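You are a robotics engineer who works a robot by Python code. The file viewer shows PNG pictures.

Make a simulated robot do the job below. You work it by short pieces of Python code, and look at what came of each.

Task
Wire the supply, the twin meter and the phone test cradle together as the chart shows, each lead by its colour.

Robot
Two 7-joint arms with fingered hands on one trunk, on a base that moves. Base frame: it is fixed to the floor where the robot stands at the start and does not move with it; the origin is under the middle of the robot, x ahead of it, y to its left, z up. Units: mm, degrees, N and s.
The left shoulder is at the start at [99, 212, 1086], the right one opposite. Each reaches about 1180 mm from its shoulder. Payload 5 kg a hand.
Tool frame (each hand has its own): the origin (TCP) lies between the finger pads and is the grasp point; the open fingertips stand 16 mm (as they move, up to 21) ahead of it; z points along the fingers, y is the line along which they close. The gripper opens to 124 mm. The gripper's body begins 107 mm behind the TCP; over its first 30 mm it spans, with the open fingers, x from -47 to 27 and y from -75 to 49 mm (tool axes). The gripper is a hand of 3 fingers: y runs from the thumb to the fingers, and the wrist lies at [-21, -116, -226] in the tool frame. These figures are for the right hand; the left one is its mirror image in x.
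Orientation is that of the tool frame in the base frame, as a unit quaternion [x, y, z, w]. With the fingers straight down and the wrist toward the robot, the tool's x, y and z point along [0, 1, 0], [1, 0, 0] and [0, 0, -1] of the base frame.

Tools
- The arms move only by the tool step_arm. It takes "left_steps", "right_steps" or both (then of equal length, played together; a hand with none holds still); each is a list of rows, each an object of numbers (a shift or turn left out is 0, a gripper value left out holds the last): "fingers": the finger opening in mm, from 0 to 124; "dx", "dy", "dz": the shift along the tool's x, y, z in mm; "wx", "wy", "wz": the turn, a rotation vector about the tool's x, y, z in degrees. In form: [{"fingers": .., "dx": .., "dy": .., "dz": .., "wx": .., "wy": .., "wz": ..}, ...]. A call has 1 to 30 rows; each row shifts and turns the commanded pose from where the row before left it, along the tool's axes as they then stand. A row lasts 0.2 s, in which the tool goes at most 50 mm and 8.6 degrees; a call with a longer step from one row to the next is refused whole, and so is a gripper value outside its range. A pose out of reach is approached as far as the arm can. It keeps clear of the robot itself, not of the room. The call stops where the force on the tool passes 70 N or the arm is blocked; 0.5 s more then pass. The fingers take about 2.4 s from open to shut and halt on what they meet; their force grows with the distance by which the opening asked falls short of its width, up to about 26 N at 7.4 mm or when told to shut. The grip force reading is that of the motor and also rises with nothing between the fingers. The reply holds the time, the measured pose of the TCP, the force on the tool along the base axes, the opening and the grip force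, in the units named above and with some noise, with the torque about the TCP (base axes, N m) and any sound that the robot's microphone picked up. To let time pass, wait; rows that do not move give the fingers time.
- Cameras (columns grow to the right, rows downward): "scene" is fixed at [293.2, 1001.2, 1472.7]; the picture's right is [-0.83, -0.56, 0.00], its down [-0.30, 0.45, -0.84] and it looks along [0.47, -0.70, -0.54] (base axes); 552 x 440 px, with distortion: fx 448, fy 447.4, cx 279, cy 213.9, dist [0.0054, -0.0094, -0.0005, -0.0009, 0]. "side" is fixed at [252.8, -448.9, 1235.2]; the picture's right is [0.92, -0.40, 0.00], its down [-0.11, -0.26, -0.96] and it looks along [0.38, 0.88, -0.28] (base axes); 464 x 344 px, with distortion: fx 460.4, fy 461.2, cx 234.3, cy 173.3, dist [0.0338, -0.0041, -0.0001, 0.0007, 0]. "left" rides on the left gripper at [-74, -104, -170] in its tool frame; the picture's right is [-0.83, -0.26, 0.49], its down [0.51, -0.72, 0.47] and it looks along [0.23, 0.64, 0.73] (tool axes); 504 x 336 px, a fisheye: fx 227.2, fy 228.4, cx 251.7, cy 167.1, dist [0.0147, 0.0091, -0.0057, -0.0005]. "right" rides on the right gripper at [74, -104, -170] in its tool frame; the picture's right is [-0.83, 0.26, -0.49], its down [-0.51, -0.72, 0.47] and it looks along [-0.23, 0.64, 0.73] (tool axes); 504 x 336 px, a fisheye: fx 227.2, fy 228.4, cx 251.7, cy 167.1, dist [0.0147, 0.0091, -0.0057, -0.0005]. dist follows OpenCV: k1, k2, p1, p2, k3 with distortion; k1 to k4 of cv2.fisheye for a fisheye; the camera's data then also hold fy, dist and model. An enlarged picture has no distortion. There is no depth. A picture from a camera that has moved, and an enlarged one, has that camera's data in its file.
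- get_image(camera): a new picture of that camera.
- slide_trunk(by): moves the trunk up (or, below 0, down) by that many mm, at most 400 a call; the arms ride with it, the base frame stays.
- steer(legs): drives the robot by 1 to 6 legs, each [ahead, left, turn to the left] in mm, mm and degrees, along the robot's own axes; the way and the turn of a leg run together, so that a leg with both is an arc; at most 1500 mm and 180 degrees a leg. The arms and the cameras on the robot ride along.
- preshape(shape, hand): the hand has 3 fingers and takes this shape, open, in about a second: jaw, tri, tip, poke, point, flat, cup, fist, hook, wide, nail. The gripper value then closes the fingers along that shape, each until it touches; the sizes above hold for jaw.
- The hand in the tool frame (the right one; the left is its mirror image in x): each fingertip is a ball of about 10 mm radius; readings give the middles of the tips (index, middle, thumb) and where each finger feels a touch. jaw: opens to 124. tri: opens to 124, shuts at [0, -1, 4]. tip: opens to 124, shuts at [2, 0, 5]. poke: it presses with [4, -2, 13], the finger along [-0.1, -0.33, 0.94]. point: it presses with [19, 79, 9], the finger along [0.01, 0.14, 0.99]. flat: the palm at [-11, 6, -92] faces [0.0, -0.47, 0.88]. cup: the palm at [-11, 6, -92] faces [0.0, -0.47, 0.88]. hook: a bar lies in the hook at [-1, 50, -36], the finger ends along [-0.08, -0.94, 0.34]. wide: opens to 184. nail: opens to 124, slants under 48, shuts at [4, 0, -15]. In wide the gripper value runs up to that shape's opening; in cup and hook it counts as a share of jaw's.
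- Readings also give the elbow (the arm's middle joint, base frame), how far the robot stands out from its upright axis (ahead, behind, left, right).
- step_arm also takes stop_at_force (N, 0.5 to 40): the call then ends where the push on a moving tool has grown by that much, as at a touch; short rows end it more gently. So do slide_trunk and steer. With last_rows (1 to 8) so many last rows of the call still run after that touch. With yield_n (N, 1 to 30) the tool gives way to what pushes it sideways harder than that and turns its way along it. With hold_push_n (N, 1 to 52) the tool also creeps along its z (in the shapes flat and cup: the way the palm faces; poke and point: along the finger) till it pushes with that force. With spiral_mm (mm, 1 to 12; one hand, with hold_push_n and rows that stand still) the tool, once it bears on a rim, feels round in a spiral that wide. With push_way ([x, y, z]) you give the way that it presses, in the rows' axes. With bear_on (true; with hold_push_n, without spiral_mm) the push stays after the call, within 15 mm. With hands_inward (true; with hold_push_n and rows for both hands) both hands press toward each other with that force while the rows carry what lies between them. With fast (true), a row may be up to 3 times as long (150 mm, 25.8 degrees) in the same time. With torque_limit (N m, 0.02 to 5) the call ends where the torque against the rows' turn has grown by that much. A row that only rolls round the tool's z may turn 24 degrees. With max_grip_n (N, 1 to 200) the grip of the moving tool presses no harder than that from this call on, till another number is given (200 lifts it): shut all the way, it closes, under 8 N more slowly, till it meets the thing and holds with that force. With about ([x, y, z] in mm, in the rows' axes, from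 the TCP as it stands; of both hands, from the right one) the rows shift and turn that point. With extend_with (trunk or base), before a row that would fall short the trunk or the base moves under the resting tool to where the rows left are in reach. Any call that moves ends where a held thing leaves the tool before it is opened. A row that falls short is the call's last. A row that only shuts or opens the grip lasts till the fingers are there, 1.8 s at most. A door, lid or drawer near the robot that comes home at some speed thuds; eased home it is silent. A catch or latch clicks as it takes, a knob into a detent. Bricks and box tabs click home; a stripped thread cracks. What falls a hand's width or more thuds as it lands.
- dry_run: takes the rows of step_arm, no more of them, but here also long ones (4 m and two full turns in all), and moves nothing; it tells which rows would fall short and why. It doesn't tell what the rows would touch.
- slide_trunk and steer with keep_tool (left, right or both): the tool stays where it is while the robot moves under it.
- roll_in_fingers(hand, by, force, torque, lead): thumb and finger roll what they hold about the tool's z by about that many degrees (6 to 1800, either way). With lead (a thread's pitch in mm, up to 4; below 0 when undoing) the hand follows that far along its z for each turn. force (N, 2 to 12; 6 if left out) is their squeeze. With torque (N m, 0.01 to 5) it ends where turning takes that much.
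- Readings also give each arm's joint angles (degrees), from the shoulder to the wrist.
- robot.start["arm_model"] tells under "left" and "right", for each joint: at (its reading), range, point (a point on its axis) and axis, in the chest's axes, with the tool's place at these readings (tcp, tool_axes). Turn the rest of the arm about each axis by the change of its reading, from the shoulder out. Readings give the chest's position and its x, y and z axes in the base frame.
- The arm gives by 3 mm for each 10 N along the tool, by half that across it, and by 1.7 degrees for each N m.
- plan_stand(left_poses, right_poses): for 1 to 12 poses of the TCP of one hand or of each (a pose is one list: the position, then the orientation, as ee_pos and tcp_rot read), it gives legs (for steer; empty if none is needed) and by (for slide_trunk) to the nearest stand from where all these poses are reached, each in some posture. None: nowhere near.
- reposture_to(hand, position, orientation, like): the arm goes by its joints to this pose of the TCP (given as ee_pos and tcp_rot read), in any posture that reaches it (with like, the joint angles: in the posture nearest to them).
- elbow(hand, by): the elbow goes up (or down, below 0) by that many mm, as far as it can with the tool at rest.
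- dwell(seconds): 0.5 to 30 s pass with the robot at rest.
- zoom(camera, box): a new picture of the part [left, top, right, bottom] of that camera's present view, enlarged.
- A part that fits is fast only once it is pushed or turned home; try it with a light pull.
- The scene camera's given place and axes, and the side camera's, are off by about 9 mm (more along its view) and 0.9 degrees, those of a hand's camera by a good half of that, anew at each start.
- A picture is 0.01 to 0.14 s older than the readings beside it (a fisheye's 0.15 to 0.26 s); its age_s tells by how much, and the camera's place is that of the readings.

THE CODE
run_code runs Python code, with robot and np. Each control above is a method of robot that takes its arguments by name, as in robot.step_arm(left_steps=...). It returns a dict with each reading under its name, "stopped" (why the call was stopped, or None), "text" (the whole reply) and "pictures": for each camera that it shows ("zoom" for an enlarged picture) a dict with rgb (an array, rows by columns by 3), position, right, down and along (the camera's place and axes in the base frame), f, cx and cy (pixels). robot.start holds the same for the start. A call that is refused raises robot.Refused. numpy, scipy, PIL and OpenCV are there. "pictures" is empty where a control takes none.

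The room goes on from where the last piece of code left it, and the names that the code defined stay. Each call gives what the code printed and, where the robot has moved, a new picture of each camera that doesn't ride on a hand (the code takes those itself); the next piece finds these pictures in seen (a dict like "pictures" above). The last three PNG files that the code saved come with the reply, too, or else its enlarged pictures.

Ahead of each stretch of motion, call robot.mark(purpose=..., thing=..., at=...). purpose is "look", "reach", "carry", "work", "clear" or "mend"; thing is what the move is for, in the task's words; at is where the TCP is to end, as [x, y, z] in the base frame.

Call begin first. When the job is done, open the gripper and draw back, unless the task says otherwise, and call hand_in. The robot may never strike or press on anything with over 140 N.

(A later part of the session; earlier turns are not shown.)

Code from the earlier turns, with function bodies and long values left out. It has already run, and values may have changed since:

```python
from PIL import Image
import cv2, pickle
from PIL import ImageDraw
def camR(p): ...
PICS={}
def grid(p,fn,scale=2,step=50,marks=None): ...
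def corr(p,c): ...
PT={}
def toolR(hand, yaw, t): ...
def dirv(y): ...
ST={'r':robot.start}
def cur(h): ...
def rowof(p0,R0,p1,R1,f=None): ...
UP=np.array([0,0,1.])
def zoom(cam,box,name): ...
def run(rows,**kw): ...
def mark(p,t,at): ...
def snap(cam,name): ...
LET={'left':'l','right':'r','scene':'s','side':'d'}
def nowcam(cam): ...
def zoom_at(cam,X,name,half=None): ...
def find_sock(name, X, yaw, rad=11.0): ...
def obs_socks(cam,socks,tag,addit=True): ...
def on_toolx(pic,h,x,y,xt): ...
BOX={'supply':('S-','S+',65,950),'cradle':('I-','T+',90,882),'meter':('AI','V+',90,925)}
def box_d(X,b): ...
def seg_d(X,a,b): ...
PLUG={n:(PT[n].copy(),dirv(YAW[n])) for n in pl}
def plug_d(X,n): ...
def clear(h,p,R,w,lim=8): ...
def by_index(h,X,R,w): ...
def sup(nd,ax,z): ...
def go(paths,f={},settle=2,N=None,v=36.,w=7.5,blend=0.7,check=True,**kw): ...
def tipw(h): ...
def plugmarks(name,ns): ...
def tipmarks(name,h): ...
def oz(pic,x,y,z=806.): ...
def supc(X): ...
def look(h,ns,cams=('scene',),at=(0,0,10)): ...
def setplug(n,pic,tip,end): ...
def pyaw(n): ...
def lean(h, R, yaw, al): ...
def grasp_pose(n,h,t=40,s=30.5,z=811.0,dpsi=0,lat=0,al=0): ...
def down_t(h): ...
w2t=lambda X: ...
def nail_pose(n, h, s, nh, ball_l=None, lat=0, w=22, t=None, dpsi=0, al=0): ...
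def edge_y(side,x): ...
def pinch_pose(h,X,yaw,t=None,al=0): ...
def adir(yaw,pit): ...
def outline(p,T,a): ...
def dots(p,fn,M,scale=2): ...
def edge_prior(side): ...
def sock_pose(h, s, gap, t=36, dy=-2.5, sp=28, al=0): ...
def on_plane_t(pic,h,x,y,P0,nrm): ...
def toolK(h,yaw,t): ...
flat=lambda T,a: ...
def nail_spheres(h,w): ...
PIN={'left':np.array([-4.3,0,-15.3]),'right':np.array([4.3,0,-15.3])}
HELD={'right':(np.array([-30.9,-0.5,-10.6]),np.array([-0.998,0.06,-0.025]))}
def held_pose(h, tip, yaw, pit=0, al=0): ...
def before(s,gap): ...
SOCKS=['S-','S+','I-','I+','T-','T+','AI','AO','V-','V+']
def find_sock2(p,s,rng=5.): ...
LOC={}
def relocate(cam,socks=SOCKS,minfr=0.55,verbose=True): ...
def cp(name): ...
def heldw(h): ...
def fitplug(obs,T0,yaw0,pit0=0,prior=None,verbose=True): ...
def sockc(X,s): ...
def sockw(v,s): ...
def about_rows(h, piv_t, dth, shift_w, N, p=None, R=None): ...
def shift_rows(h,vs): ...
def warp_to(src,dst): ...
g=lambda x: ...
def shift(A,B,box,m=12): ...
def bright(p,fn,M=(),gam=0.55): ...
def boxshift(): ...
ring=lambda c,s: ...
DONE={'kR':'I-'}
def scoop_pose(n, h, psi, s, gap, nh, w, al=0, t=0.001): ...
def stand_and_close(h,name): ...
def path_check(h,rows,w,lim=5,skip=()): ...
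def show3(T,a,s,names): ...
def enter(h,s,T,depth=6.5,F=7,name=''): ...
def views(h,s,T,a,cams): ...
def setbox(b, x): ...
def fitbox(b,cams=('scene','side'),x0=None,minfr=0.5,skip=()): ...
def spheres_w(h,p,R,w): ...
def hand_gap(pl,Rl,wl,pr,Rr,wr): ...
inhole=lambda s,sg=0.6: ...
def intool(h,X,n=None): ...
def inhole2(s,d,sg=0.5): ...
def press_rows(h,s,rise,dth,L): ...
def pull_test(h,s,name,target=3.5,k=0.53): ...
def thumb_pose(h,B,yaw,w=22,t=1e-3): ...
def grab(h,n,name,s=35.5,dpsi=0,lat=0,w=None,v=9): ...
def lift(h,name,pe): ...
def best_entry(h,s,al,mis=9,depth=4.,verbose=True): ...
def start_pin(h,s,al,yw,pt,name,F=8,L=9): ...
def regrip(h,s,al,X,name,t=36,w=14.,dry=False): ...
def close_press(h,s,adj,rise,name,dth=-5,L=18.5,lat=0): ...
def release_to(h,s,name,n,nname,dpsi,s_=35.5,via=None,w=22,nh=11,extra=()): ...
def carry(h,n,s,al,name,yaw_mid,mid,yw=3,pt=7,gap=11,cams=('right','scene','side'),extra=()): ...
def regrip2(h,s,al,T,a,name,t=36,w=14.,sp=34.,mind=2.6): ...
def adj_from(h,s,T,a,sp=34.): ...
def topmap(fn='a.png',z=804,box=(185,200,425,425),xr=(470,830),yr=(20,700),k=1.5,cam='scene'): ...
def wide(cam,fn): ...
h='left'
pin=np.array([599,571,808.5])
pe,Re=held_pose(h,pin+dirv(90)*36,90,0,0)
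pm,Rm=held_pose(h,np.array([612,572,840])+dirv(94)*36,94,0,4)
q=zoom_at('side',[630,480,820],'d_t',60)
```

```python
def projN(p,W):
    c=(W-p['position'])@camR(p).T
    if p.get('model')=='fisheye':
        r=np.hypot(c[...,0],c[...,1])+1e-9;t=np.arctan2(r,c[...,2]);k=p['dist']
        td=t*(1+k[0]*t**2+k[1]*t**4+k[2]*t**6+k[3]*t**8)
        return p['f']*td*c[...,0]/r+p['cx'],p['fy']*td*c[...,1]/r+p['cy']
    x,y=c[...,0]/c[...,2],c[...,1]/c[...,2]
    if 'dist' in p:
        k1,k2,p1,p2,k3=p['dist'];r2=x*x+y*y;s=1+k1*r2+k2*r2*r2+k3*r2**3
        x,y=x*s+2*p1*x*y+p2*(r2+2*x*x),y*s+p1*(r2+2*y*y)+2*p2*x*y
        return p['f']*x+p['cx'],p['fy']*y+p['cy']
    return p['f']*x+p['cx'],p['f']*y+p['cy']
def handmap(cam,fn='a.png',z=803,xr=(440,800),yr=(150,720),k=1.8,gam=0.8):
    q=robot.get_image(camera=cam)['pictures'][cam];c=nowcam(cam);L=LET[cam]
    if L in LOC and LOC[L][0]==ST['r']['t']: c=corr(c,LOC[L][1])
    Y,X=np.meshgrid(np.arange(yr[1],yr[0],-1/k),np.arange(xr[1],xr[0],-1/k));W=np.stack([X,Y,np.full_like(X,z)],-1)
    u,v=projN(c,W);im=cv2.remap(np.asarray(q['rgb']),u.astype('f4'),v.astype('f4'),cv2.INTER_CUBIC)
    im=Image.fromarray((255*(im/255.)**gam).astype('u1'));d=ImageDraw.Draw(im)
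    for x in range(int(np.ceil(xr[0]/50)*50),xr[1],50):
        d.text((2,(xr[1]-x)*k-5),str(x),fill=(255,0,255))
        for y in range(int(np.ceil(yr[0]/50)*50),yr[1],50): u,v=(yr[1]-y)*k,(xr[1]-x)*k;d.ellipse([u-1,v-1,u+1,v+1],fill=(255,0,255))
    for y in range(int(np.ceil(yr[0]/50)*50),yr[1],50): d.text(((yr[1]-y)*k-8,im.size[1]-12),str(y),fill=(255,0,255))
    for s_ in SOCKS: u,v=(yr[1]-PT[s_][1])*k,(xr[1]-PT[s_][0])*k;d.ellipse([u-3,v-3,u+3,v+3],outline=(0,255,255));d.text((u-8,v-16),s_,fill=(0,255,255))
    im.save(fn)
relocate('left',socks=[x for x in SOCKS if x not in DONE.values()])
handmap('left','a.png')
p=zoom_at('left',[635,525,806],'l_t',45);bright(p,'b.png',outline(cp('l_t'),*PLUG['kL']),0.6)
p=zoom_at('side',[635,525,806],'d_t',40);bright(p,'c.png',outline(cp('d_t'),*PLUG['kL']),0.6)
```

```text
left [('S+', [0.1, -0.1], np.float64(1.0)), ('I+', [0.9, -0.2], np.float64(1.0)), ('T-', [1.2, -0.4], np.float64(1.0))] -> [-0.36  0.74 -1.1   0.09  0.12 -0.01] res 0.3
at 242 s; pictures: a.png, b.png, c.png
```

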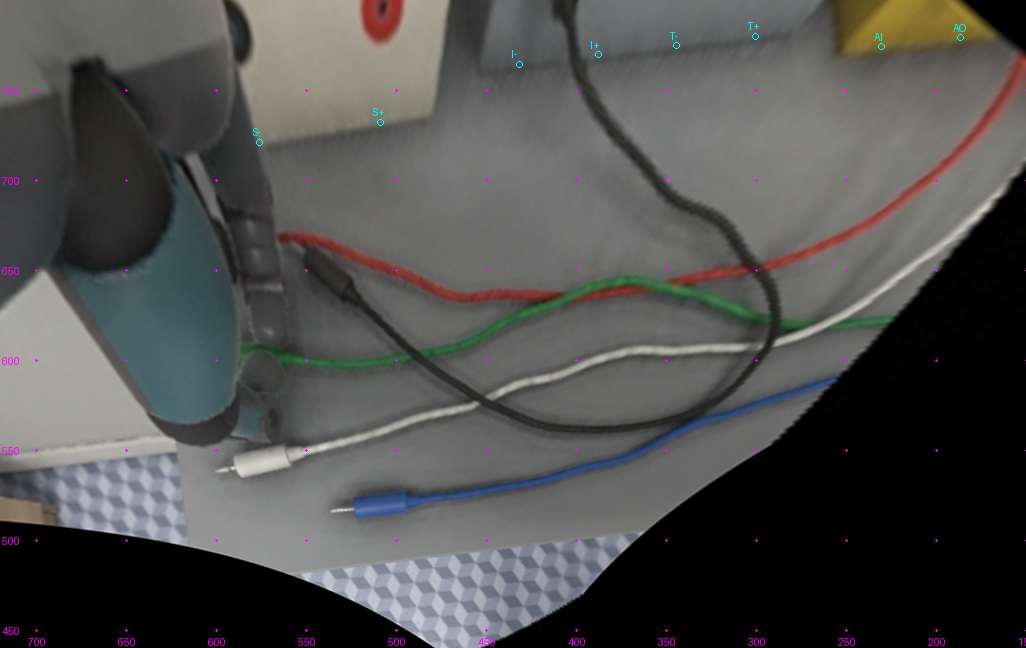

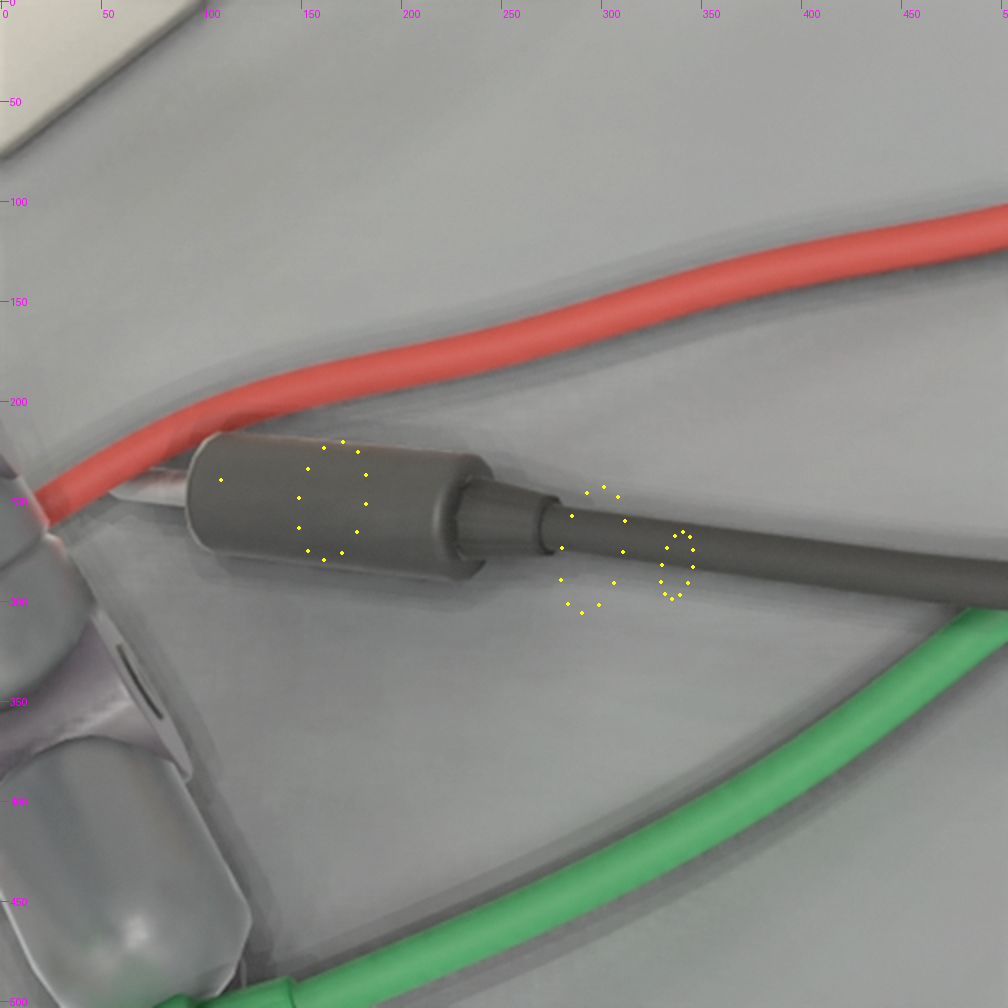

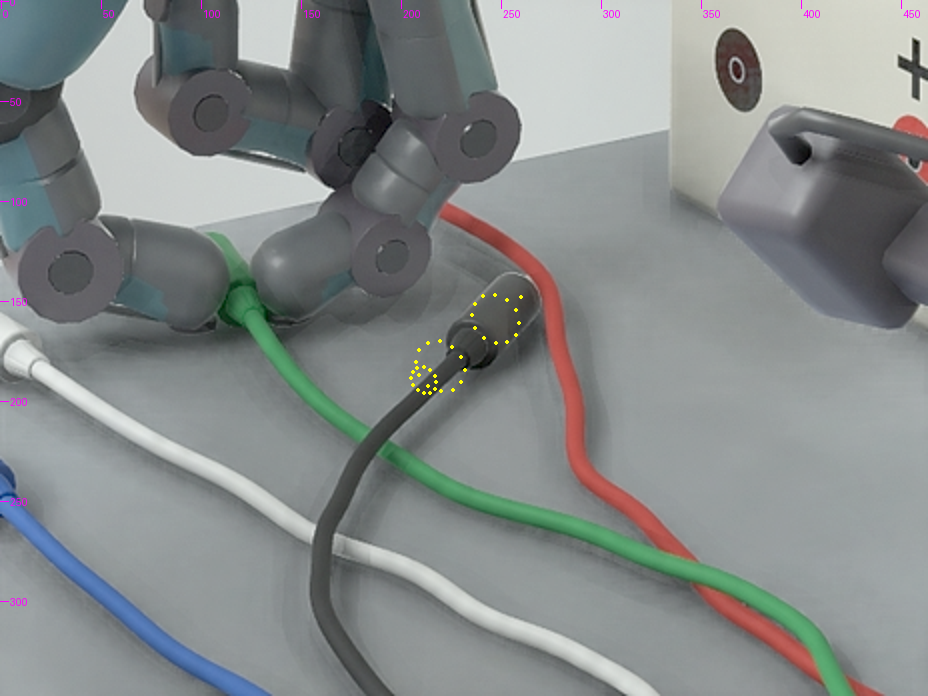

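```python
obs=[('l_t','e',300,437),('l_t','e',450,452),('l_t','e',300,559),('l_t','e',450,578),('l_t','f',187,490),('l_t',49.7,553,527,0.6),('l_t','p',150,505,0.5),('d_t',49.7,468,355,1.0)]
T,a=fitplug(obs,np.array([667,557,806.]),44,prior=flat);PLUG['kL']=(T,a)
red=np.array([oz('l_t',x,y,802) for x,y in [(60,500),(200,425),(300,390),(400,368),(500,345),(600,320),(700,290),(800,265),(900,248),(1000,230)]])
u=np.cross(UP,a)
print(np.c_[(T-red)@a,(red-T)@u].round(1))
gr=np.array([oz('l_t',x,y,802) for x,y in [(350,990),(500,925),(600,880),(700,825),(800,760),(900,680)]])
print(np.c_[(T-gr)@a,(gr-T)@u].round(1))
print('gL',[((T-X)@a,(X-T)@u) for X in [heldw('left')[0]-heldw('left')[1]*s for s in (13,41,50)]])
def hang_pose(X,psi,t):
    u=dirv(psi);z=u*np.cos(np.radians(t))-UP*np.sin(np.radians(t));y=np.cross(UP,u);R=np.array([np.cross(y,z),y,z]).T
    return np.array(X,float)-R@PIN['left'],R
p0,R0=cur('left')
for psi in (-90,-75,-60):
  for t in (20,36,50):
    p1,R1=hang_pose([725,690,570],psi,t);pm=np.array([720,820,900.]);Rm=toolR('left',85,0)
    rows=[rowof(p0,R0,p0+[0,0,150],R0),rowof(p0+[0,0,150],R0,pm,Rm),rowof(pm,Rm,p1,R1)]
    print(psi,t,(p1+R1@[21,-116,-226]).round(),robot.dry_run(left_steps=rows)['text'][:260])
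zoom('scene',[90,290,330,440],'s_w');bright(PICS['s_w'],'a.png',(),0.8)
```

```text
tip [665.21 557.92 805.62] yaw 48.4 pitch 0.1 sd [0.47 0.36 0.29 0.81 0.5 ]
  res l/e:[0.9] l/e:[0.1] l/e:[0.4] l/e:[0.8] l/f:[0.1] l/49.7:[-0.4, -0.8] l/p:[0.2] d/49.7:[-1.7, 1.0]
[[ -7.9   1. ]
 [  5.2  -9.5]
 [ 15.3 -14.5]
 [ 25.6 -17.9]
 [ 35.5 -21.3]
 [ 45.  -24.7]
 [ 54.  -28.6]
 [ 62.8 -31.8]
 [ 71.6 -34. ]
 [ 80.  -36.3]]
[[45.7 45. ]
 [57.  36.6]
 [64.2 31. ]
 [71.  24.7]
 [77.5 17.6]
 [83.5  9.2]]
gL [(np.float64(16.811742598708346), np.float64(72.09693288082707)), (np.float64(37.696948820992475), np.float64(53.447783565372994)), (np.float64(44.410050821012376), np.float64(47.45341414254854))]
-90 20 [609. 897. 618.] left hand would fall short: row 3 (row 3: joint 1 at its end (1 is at the shoulder); short by 105.0 mm and 21.0 degrees; the last pose is in reach with the trunk moved by -100.0 mm; with extend_with the robot looks for a place from which the rows are in reach)
-90 36 [609. 875. 673.] left hand would fall short: row 3 (row 3: joint 1 at its end (1 is at the shoulder); short by 52.0 mm and 8.0 degrees; the last pose is in reach with the trunk moved by -150.0 mm; with extend_with the robot looks for a place from which the rows are in reach)
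l
-90 50 [609. 845. 715.] every row is in reach
left fingertips at the last pose, as now bent (base frame): [[736.0, 689.0, 572.0], [722.0, 740.0, 602.0], [711.0, 693.0, 571.0]]
-75 20 [559. 860. 618.] left hand would fall short: row 3 (row 3: joint 1 at its end (1 is at the shoulder); short by 59.0 mm and 12.0 degrees; the last pose is in reach with the trunk moved by -150.0 mm; with extend_with the robot looks for a place from which the rows are in reach)

-75 36 [565. 839. 673.] every row is in reach
left fingertips at the last pose, as now bent (base frame): [[737.0, 692.0, 573.0], [708.0, 743.0, 590.0], [711.0, 689.0, 571.0]]
-75 50 [573. 810. 715.] every row is in reach
left fingertips at the last pose, as now bent (base frame): [[737.0, 692.0, 572.0], [710.0, 737.0, 602.0], [711.0, 689.0, 571.0]]
-60 20 [521. 811. 618.] left hand would fall short: row 3 (row 3: joint 1 at its end (1 is at the shoulder); short by 14.0 mm and 3.0 degrees; another posture of the arm reaches the last pose; with extend_with the robot looks for a place from which the rows are in reach)
left fingert
-60 36 [532. 793. 673.] every row is in reach
left fingertips at the last pose, as now bent (base frame): [[736.0, 695.0, 573.0], [695.0, 737.0, 590.0], [712.0, 686.0, 571.0]]
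-60 50 [547. 766. 715.] every row is in reach
left fingertips at the last pose, as now bent (base frame): [[736.0, 694.0, 572.0], [698.0, 732.0, 602.0], [712.0, 686.0, 571.0]]
at 242 s; pictures: scene, side, a.png
```

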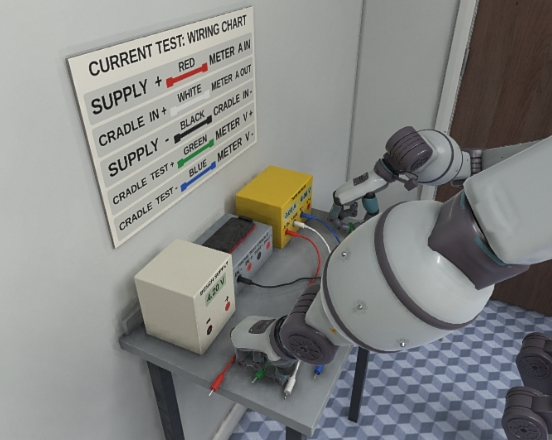

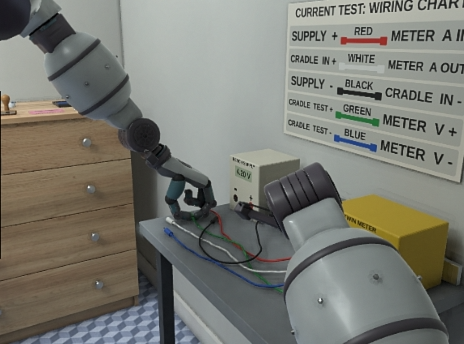

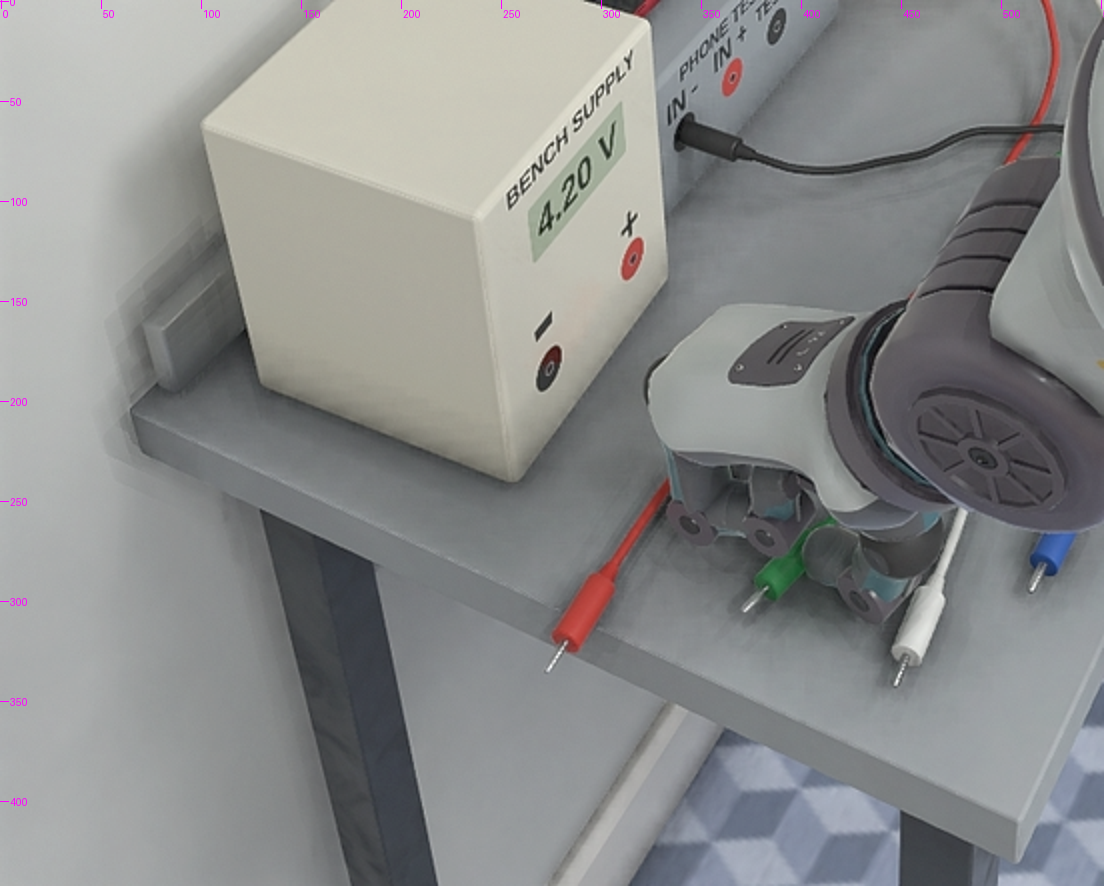

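```python
Tg,ag=heldw('left');PLUG['gL']=(np.array([Tg[0],Tg[1],805.7]),dirv(91))
HELD['right']=(np.array([-30.8,0.5,-12.3]),np.array([-0.995,0.06,-0.03]))
p0,R0=cur('left');ph,Rh=nail_pose('kL','left',37,11,w=18,dpsi=9,lat=-1.0)
pg,Rg=nail_pose('kL','left',37,0,w=18,dpsi=9,lat=-1.0)
print(ph,clear('left',pg,Rg,18,3))
mark('clear','green lead, left plug',p0+[0,0,20])
r=run({'left_steps':shift_rows('left',[[0,0,-1.0]])+[{'fingers':18.0},{'dx':0.0}]})
p0,R0=cur('left');mark('reach','black lead, left plug',ph)
wps=[(p0+[0,0,22],R0,12),(ph+[0,0,12],Rh,20),(ph,Rh,10)]
r=go({'left':wps},settle=3)
relocate('left',socks=[x for x in SOCKS if x not in DONE.values()])
look('left',['kL','gL'],('side','scene'),at=(0,0,5))
```

```text
[642.12 534.42 808.9 ] [(0.9, 'inail', 'table'), (0.9, 'tnail', 'table'), (1.1, 'tip', 'gL'), (2.6, 'ib', 'table'), (2.8, 'ib', 'kL'), (2.9, 'tb', 'table')]
t 243.7 stopped None
  left [601.3, 573.9, 795.6] F [0.3, 0.1, -0.7] T [-0.01, 0.02, -0.03] w 19.3 g 0.1 [[-4.2, 20.9, -13.7], [13.4, -5.1, -56.5], [-3.0, -20.0, -17.1]]
   ['left_mean force: [0.22, 0.17, 0.35]', 'right_mean force: [0.25, -0.27, -0.27]', 'right_touch: [[4.0, 4.5, -9.5], -, [4.2, -6.1, -13.2]]', "left joints allow a turn about the tool's z of: [190.0, -20.0]"]
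t 246.3 stopped None
  left [641.4, 534.3, 809.9] F [-0.1, 0.2, 0.7] T [0.0, -0.02, 0.01] w 19.4 g 0.1 [[-4.2, 20.9, -13.7], [13.3, -3.5, -56.7], [-3.0, -20.0, -17.1]]
   ['left_mean force: [0.08, 0.0, -0.05]', 'right_mean force: [0.09, -0.32, -0.39]', 'right_touch: [[4.8, 3.7, -11.2], -, [5.0, -6.7, -12.7]]', "left joints allow a turn about the tool's z of: [160.0, -30.0]"]
left [('I+', [-0.6, -0.6], np.float64(1.0)), ('T-', [-0.8, -0.8], np.float64(1.0)), ('T+', [-0.9, -0.8], np.float64(1.0))] -> [-0.24  0.16 -0.12  0.03 -0.04 -0.08] res 0.4
at 246 s; pictures: scene, side, a.png, b.png, c.png
```

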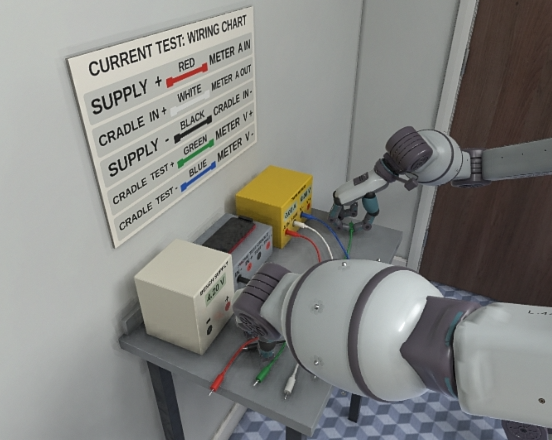

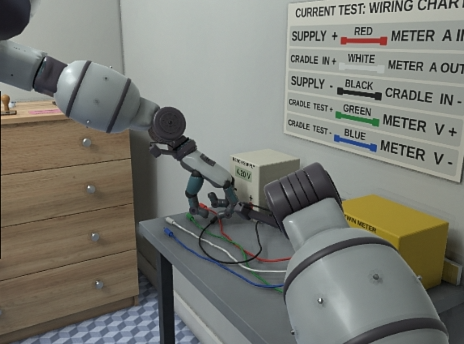

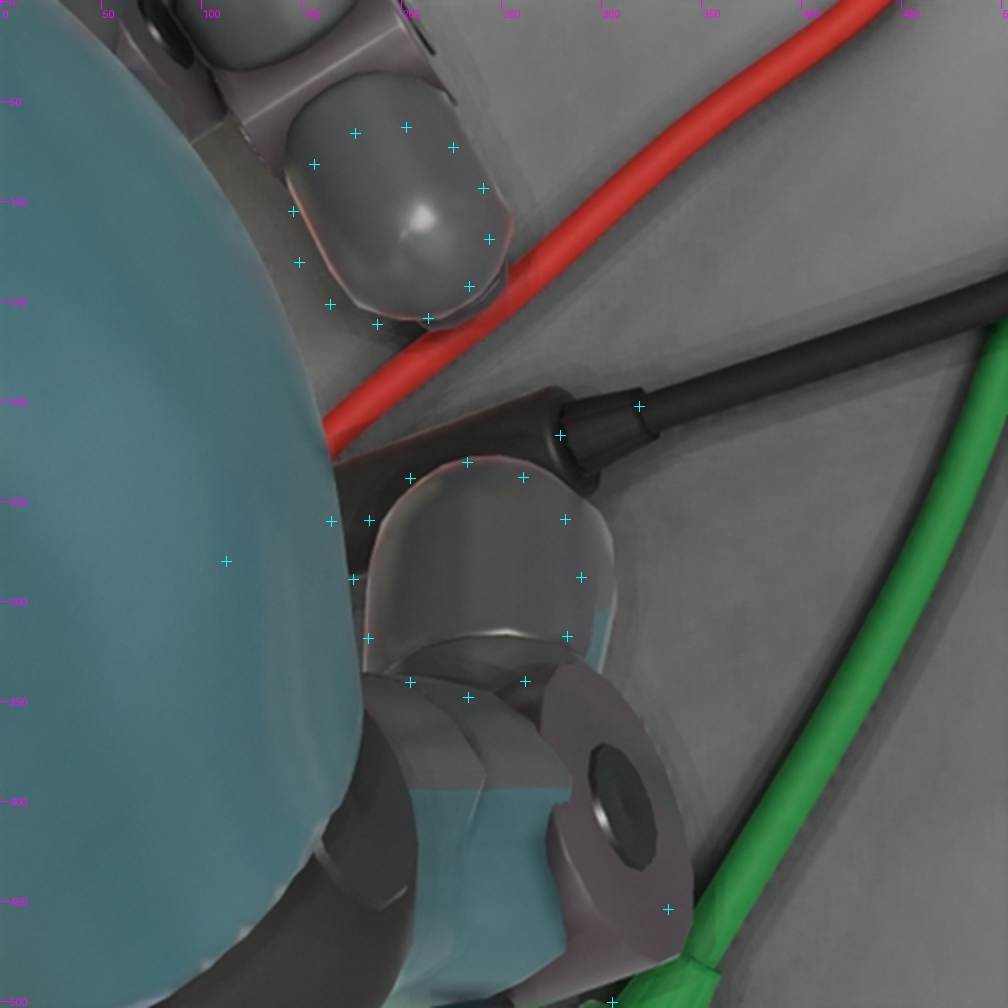

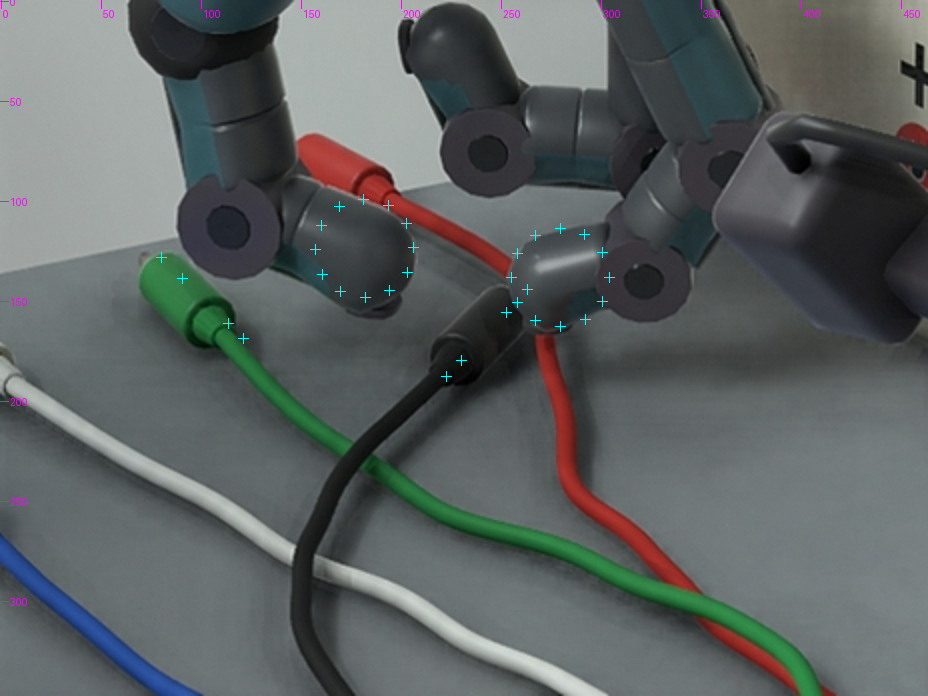

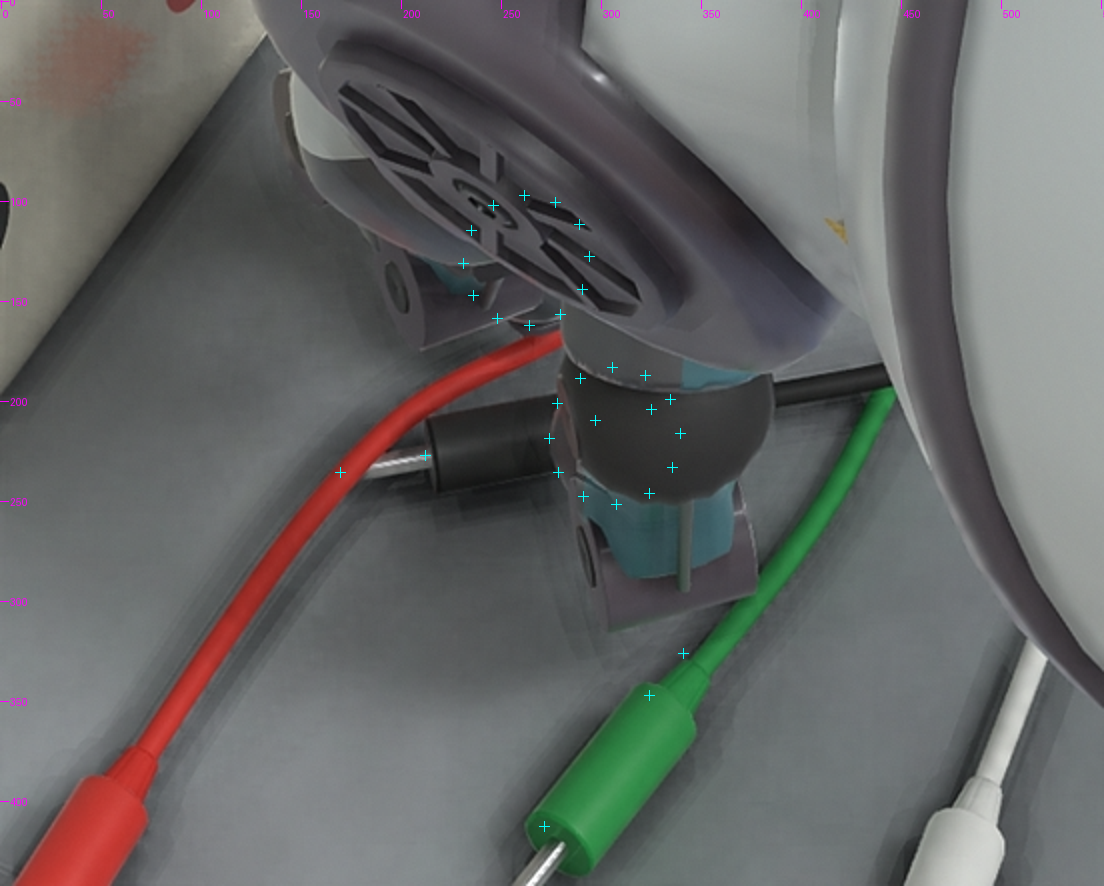

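```python
obs=[('l_t','e',400,440),('l_t','e',520,397),('l_t',49.7,645,413,0.4),('s_t','e',480,410),('s_t','e',540,399),('s_t','e',480,486),('s_t','e',540,477),('s_t',13.5,428,457,0.5),('s_t','p',400,455,0.5),('d_t',49.7,445,374,1.0)]
T,a=fitplug(obs,PLUG['kL'][0],48,prior=flat);PLUG['kL']=(T,a)
obs=[('s_t','e',545,795),('s_t','e',620,714),('s_t','e',620,835),('s_t','e',680,757),('s_t',13.5,560,847,0.5),('s_t',49.7,702,668,0.6),('l_t',49.7,700,965,0.5)]
PLUG['gL']=fitplug(obs,PLUG['gL'][0],92,prior=flat)
u=np.cross(UP,a)
def pl(pic,pts,z): return np.array([oz(pic,x,y,z) for x,y in pts])
for z in (802,805,808):
    A=pl('l_t',[(340,432),(400,377),(470,330),(550,255),(650,165),(750,85)],z);B=pl('s_t',[(350,468),(400,418),(450,385),(500,362),(555,342)],z);Cc=pl('d_t',[(545,345),(556,380),(565,430),(570,480)],z)
    print(z,[np.c_[(T-Q)@a,(Q-T)@u].round(1).tolist() for Q in (A,B,Cc)])
```

```text
tip [664.38 557.95 805.55] yaw 48.2 pitch 0.0 sd [0.41 0.41 0.3  0.82 0.51]
  res l/e:[1.4] l/e:[0.4] l/49.7:[-0.3, -0.5] s/e:[0.3] s/e:[-0.2] s/e:[0.0] s/e:[1.6] s/13.5:[0.5, 0.5] s/p:[-1.2] d/49.7:[-0.5, 0.6]
tip [597.15 607.47 805.58] yaw 89.1 pitch -0.2 sd [0.43 0.34 0.3  0.77 0.52]
  res s/e:[1.5] s/e:[-0.5] s/e:[1.1] s/e:[-0.9] s/13.5:[-0.5, -0.8] s/49.7:[0.0, 1.6] l/49.7:[0.9, -0.8]
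802 [[[12.9, -12.6], [21.0, -16.3], [30.3, -18.6], [41.1, -23.6], [54.5, -29.5], [67.5, -34.1]], [[1.4, -4.2], [10.9, -12.1], [20.0, -16.7], [28.7, -19.3], [38.2, -21.1]], [[19.2, -11.3], [36.1, -19.6], [59.9, -29.8], [82.9, -38.7]]]
805 [[[14.6, -10.8], [22.7, -14.4], [31.8, -16.7], [42.4, -21.7], [55.6, -27.5], [68.4, -32.0]], [[1.1, -1.7], [10.6, -9.5], [19.6, -14.1], [28.3, -16.7], [37.7, -18.5]], [[26.0, -13.8], [42.9, -22.0], [66.5, -32.1], [89.4, -41.0]]]
808 [[[16.4, -9.0], [24.3, -12.6], [33.2, -14.8], [43.7, -19.7], [56.6, -25.4], [69.2, -29.9]], [[0.8, 0.8], [10.2, -7.0], [19.2, -11.5], [27.8, -14.1], [37.2, -15.9]], [[32.9, -16.2], [49.7, -24.4], [73.1, -34.4], [95.8, -43.2]]]
at 246 s; pictures: none, as the robot has not moved
```

```python
h='left';pg,Rg=nail_pose('kL',h,36.5,-0.8,w=16,dpsi=8,lat=-1.5)
mark('reach','black lead, left plug',pg-[0,0,2])
r=go({h:[(pg+[0,0,5],Rg,7),(pg,Rg,6)]},f={h:15.5},settle=0,blend=0.3)
r=run({h+'_steps':[{'dx':0.0}]*4},hold_push_n=3)
print('stand z',cur(h)[0][2],r['left_touch'])
if cur(h)[0][2]<798.5:
    r=run({h+'_steps':[{'fingers':0.0},{'dx':0.0}]},hold_push_n=3,max_grip_n=5);print(r['left_touch'])
look('left',['kL'],('side','scene'),at=(0,0,-5))
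```

```text
t 247.3 stopped None
  left [641.8, 535.1, 798.5] F [-0.3, -0.1, 1.9] T [-0.02, 0.0, 0.02] w 14.6 g 0.3 [[-5.3, 17.2, -14.2], [13.3, -3.5, -56.7], [-3.2, -17.8, -15.7]]
   ['right_touch: [[4.5, 3.6, -11.6], -, [4.9, -7.2, -12.9]]', "left joints allow a turn about the tool's z of: [160.0, -40.0]"]
t 248.3 stopped None
  left [642.3, 534.3, 796.3] F [0.0, 1.1, 2.7] T [-0.07, -0.02, 0.01] w 16.0 g 0.1 [[-4.3, 17.7, -15.1], [13.3, -3.5, -56.7], [-2.7, -19.1, -15.6]]
   ['left_mean force: [-0.04, 0.36, 2.68]', 'right_mean force: [0.12, 0.11, 0.02]', 'right_touch: [[3.6, 3.6, -10.0], -, [3.9, -6.6, -12.9]]', "left joints allow a turn about the tool's z of: [160.0, -40.0]"]
Traceback (most recent call last):
  File "code146", line 5, in <module>
    print('stand z',cur(h)[0][2],r['left_touch'])
                                 ~^^^^^^^^^^^^^^
KeyError: 'left_touch'
at 248 s; pictures: scene, side
```

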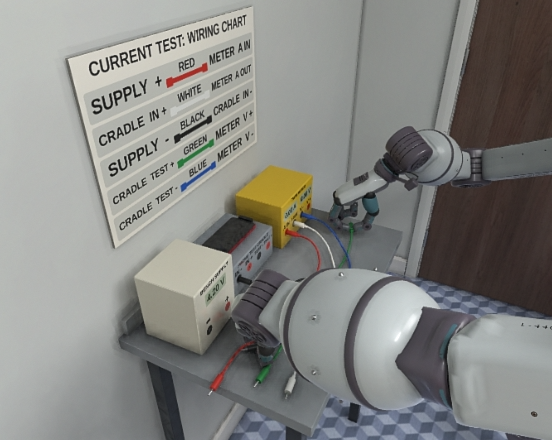

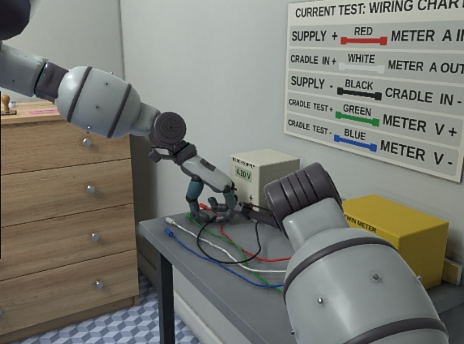

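```python
r=run({h+'_steps':[{'fingers':0.0},{'dx':0.0}]},hold_push_n=3,max_grip_n=5);print(r.get('left_touch'))
look('left',['kL'],('side','scene'),at=(0,0,-5))
```

```text
t 249.8 stopped None
  left [641.0, 535.2, 798.7] F [0.9, -0.8, 2.4] T [-0.01, -0.01, 0.0] w 3.7 g 5.2 [[-6.7, 12.2, -14.5], [12.4, -5.1, -63.4], [-3.1, -12.8, -15.5]]
   ['left_mean force: [0.99, -1.06, 3.04]', 'left_touch: [[-1.6, 4.7, -7.1], -, [-2.9, -5.8, -9.2]]', 'right_mean force: [0.14, 0.03, 0.08]', 'right_touch: [[4.0, 4.2, -9.6], -, [4.2, -7.0, -12.7]]', "left joints allow a turn about the tool's z of: [160.0, -40.0]"]
[[-1.6, 4.7, -7.1], None, [-2.9, -5.8, -9.2]]
at 250 s; pictures: scene, side, a.png, b.png, c.png
```

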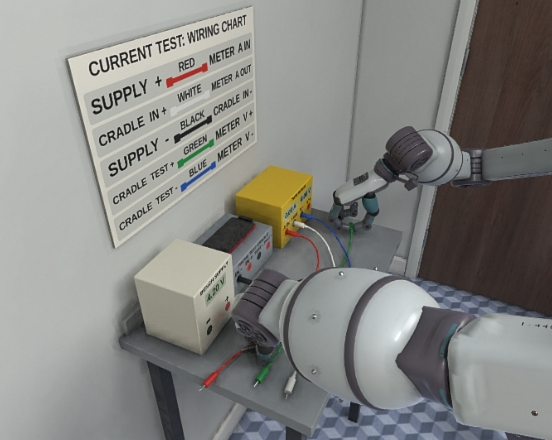

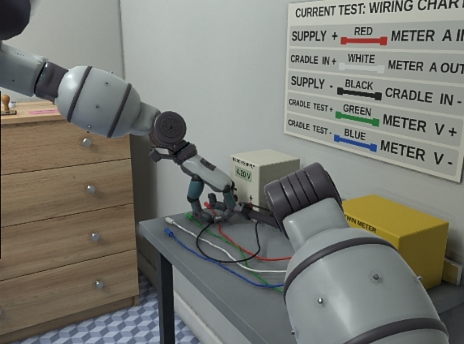

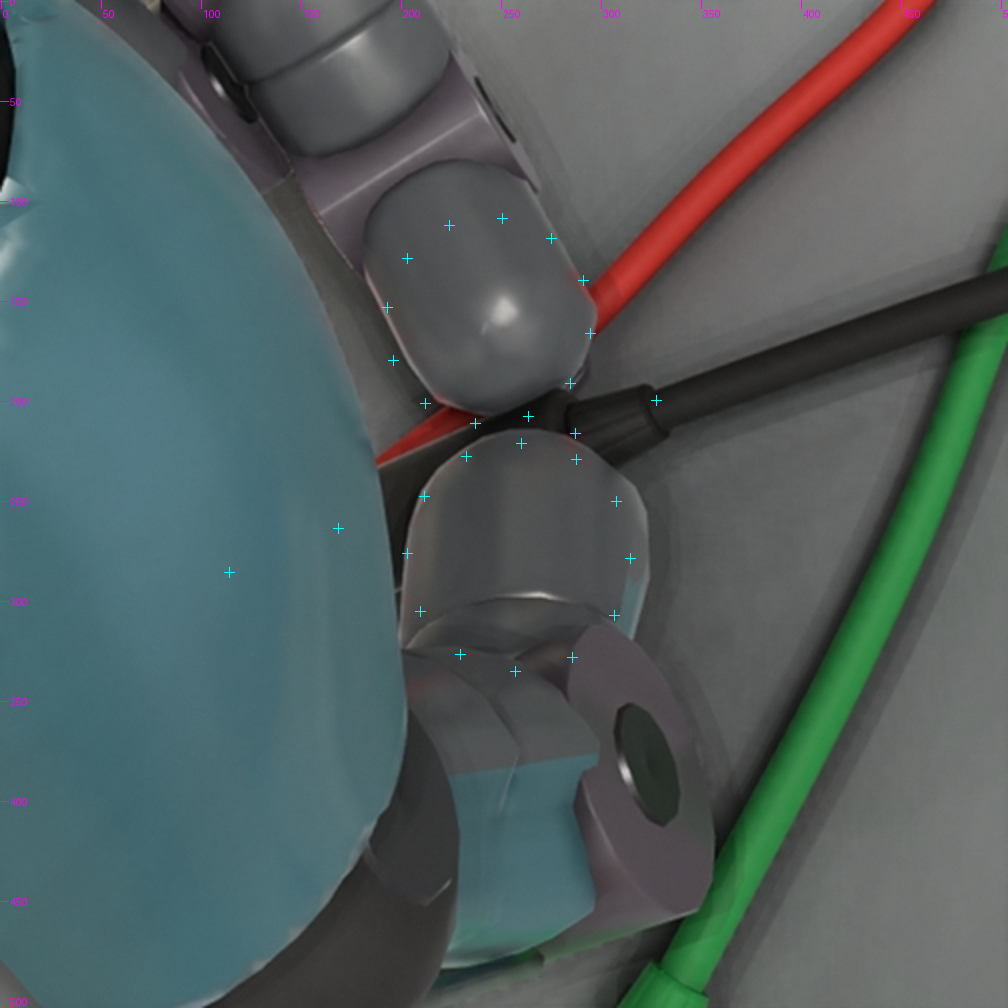

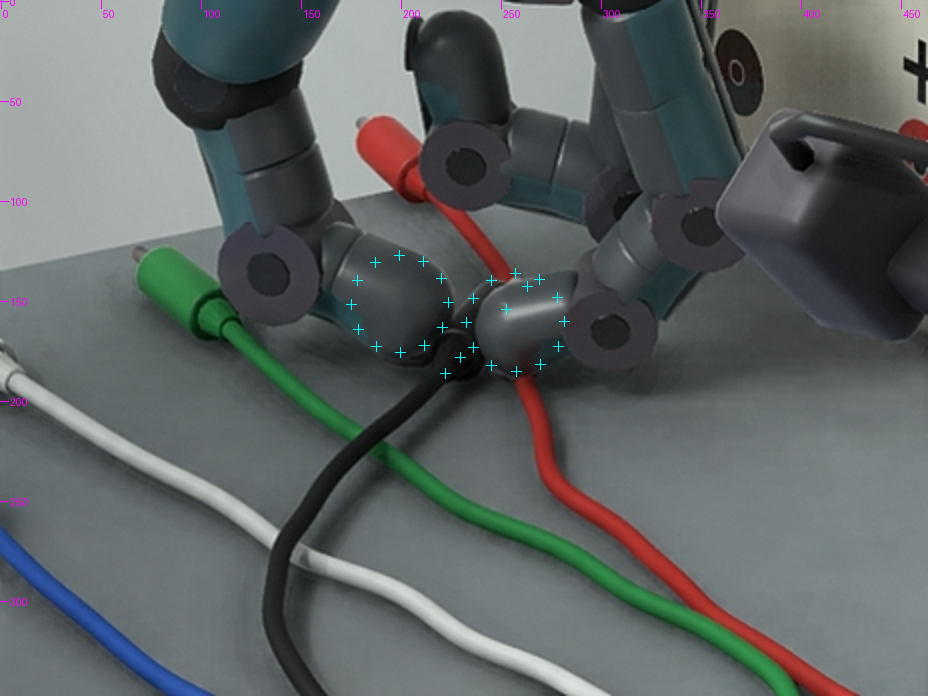

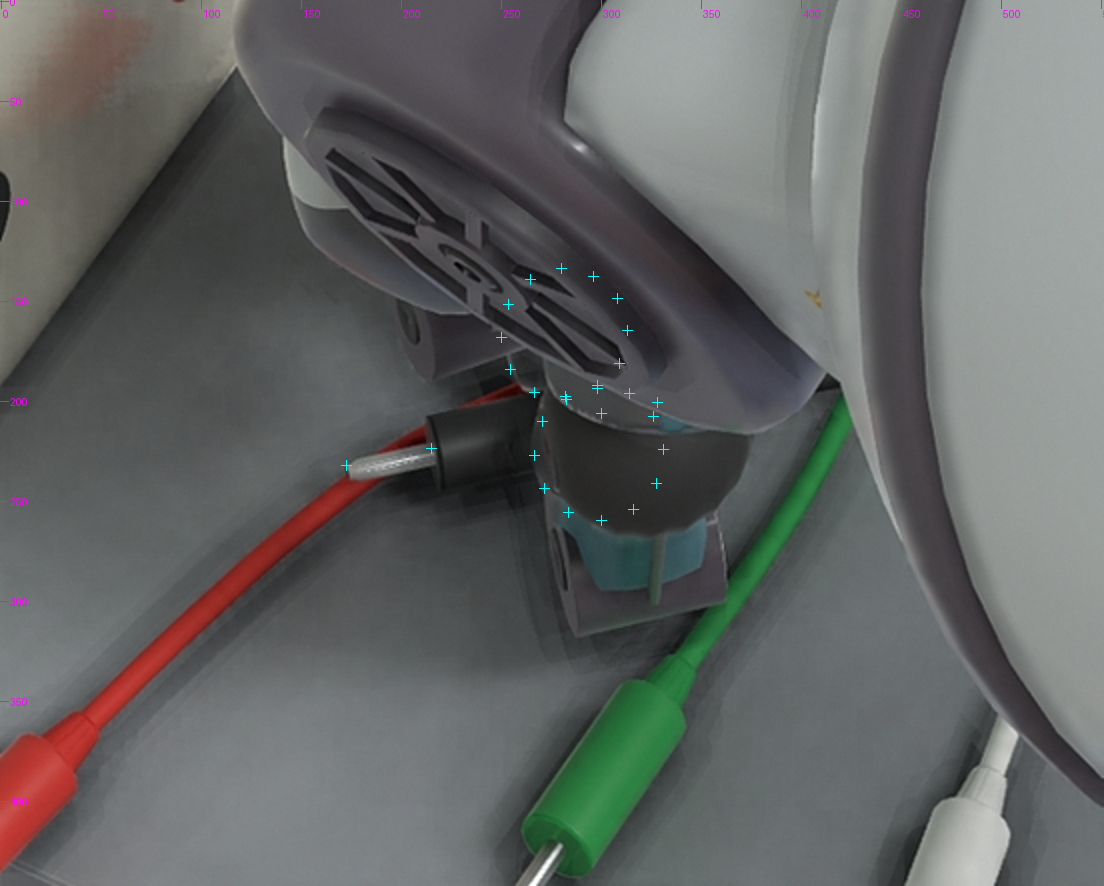

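```python
p0,R0=cur('left');mark('carry','black lead, left plug',p0+[0,0,22])
r=run({'left_steps':shift_rows('left',[UP*6,UP*8,UP*8])+[{'dx':0.0}]});print(r.get('left_touch'))
look('left',['kL'],('side','scene'),at=(0,0,-5))
```

```text
t 251.0 stopped None
  left [641.6, 534.6, 819.3] F [-0.5, 0.4, -0.7] T [0.01, -0.01, 0.0] w 3.2 g 4.6 [[-6.3, 10.7, -14.1], [12.4, -3.4, -68.4], [-1.3, -12.4, -15.3]]
   ['left_touch: [[-3.0, 4.1, -9.2], -, [-3.3, -6.0, -9.2]]', 'right_touch: [[4.2, 3.9, -10.2], -, [5.0, -6.2, -12.6]]', "left joints allow a turn about the tool's z of: [160.0, -40.0]"]
[[-3.0, 4.1, -9.2], None, [-3.3, -6.0, -9.2]]
at 251 s; pictures: scene, side, a.png, b.png, c.png
```

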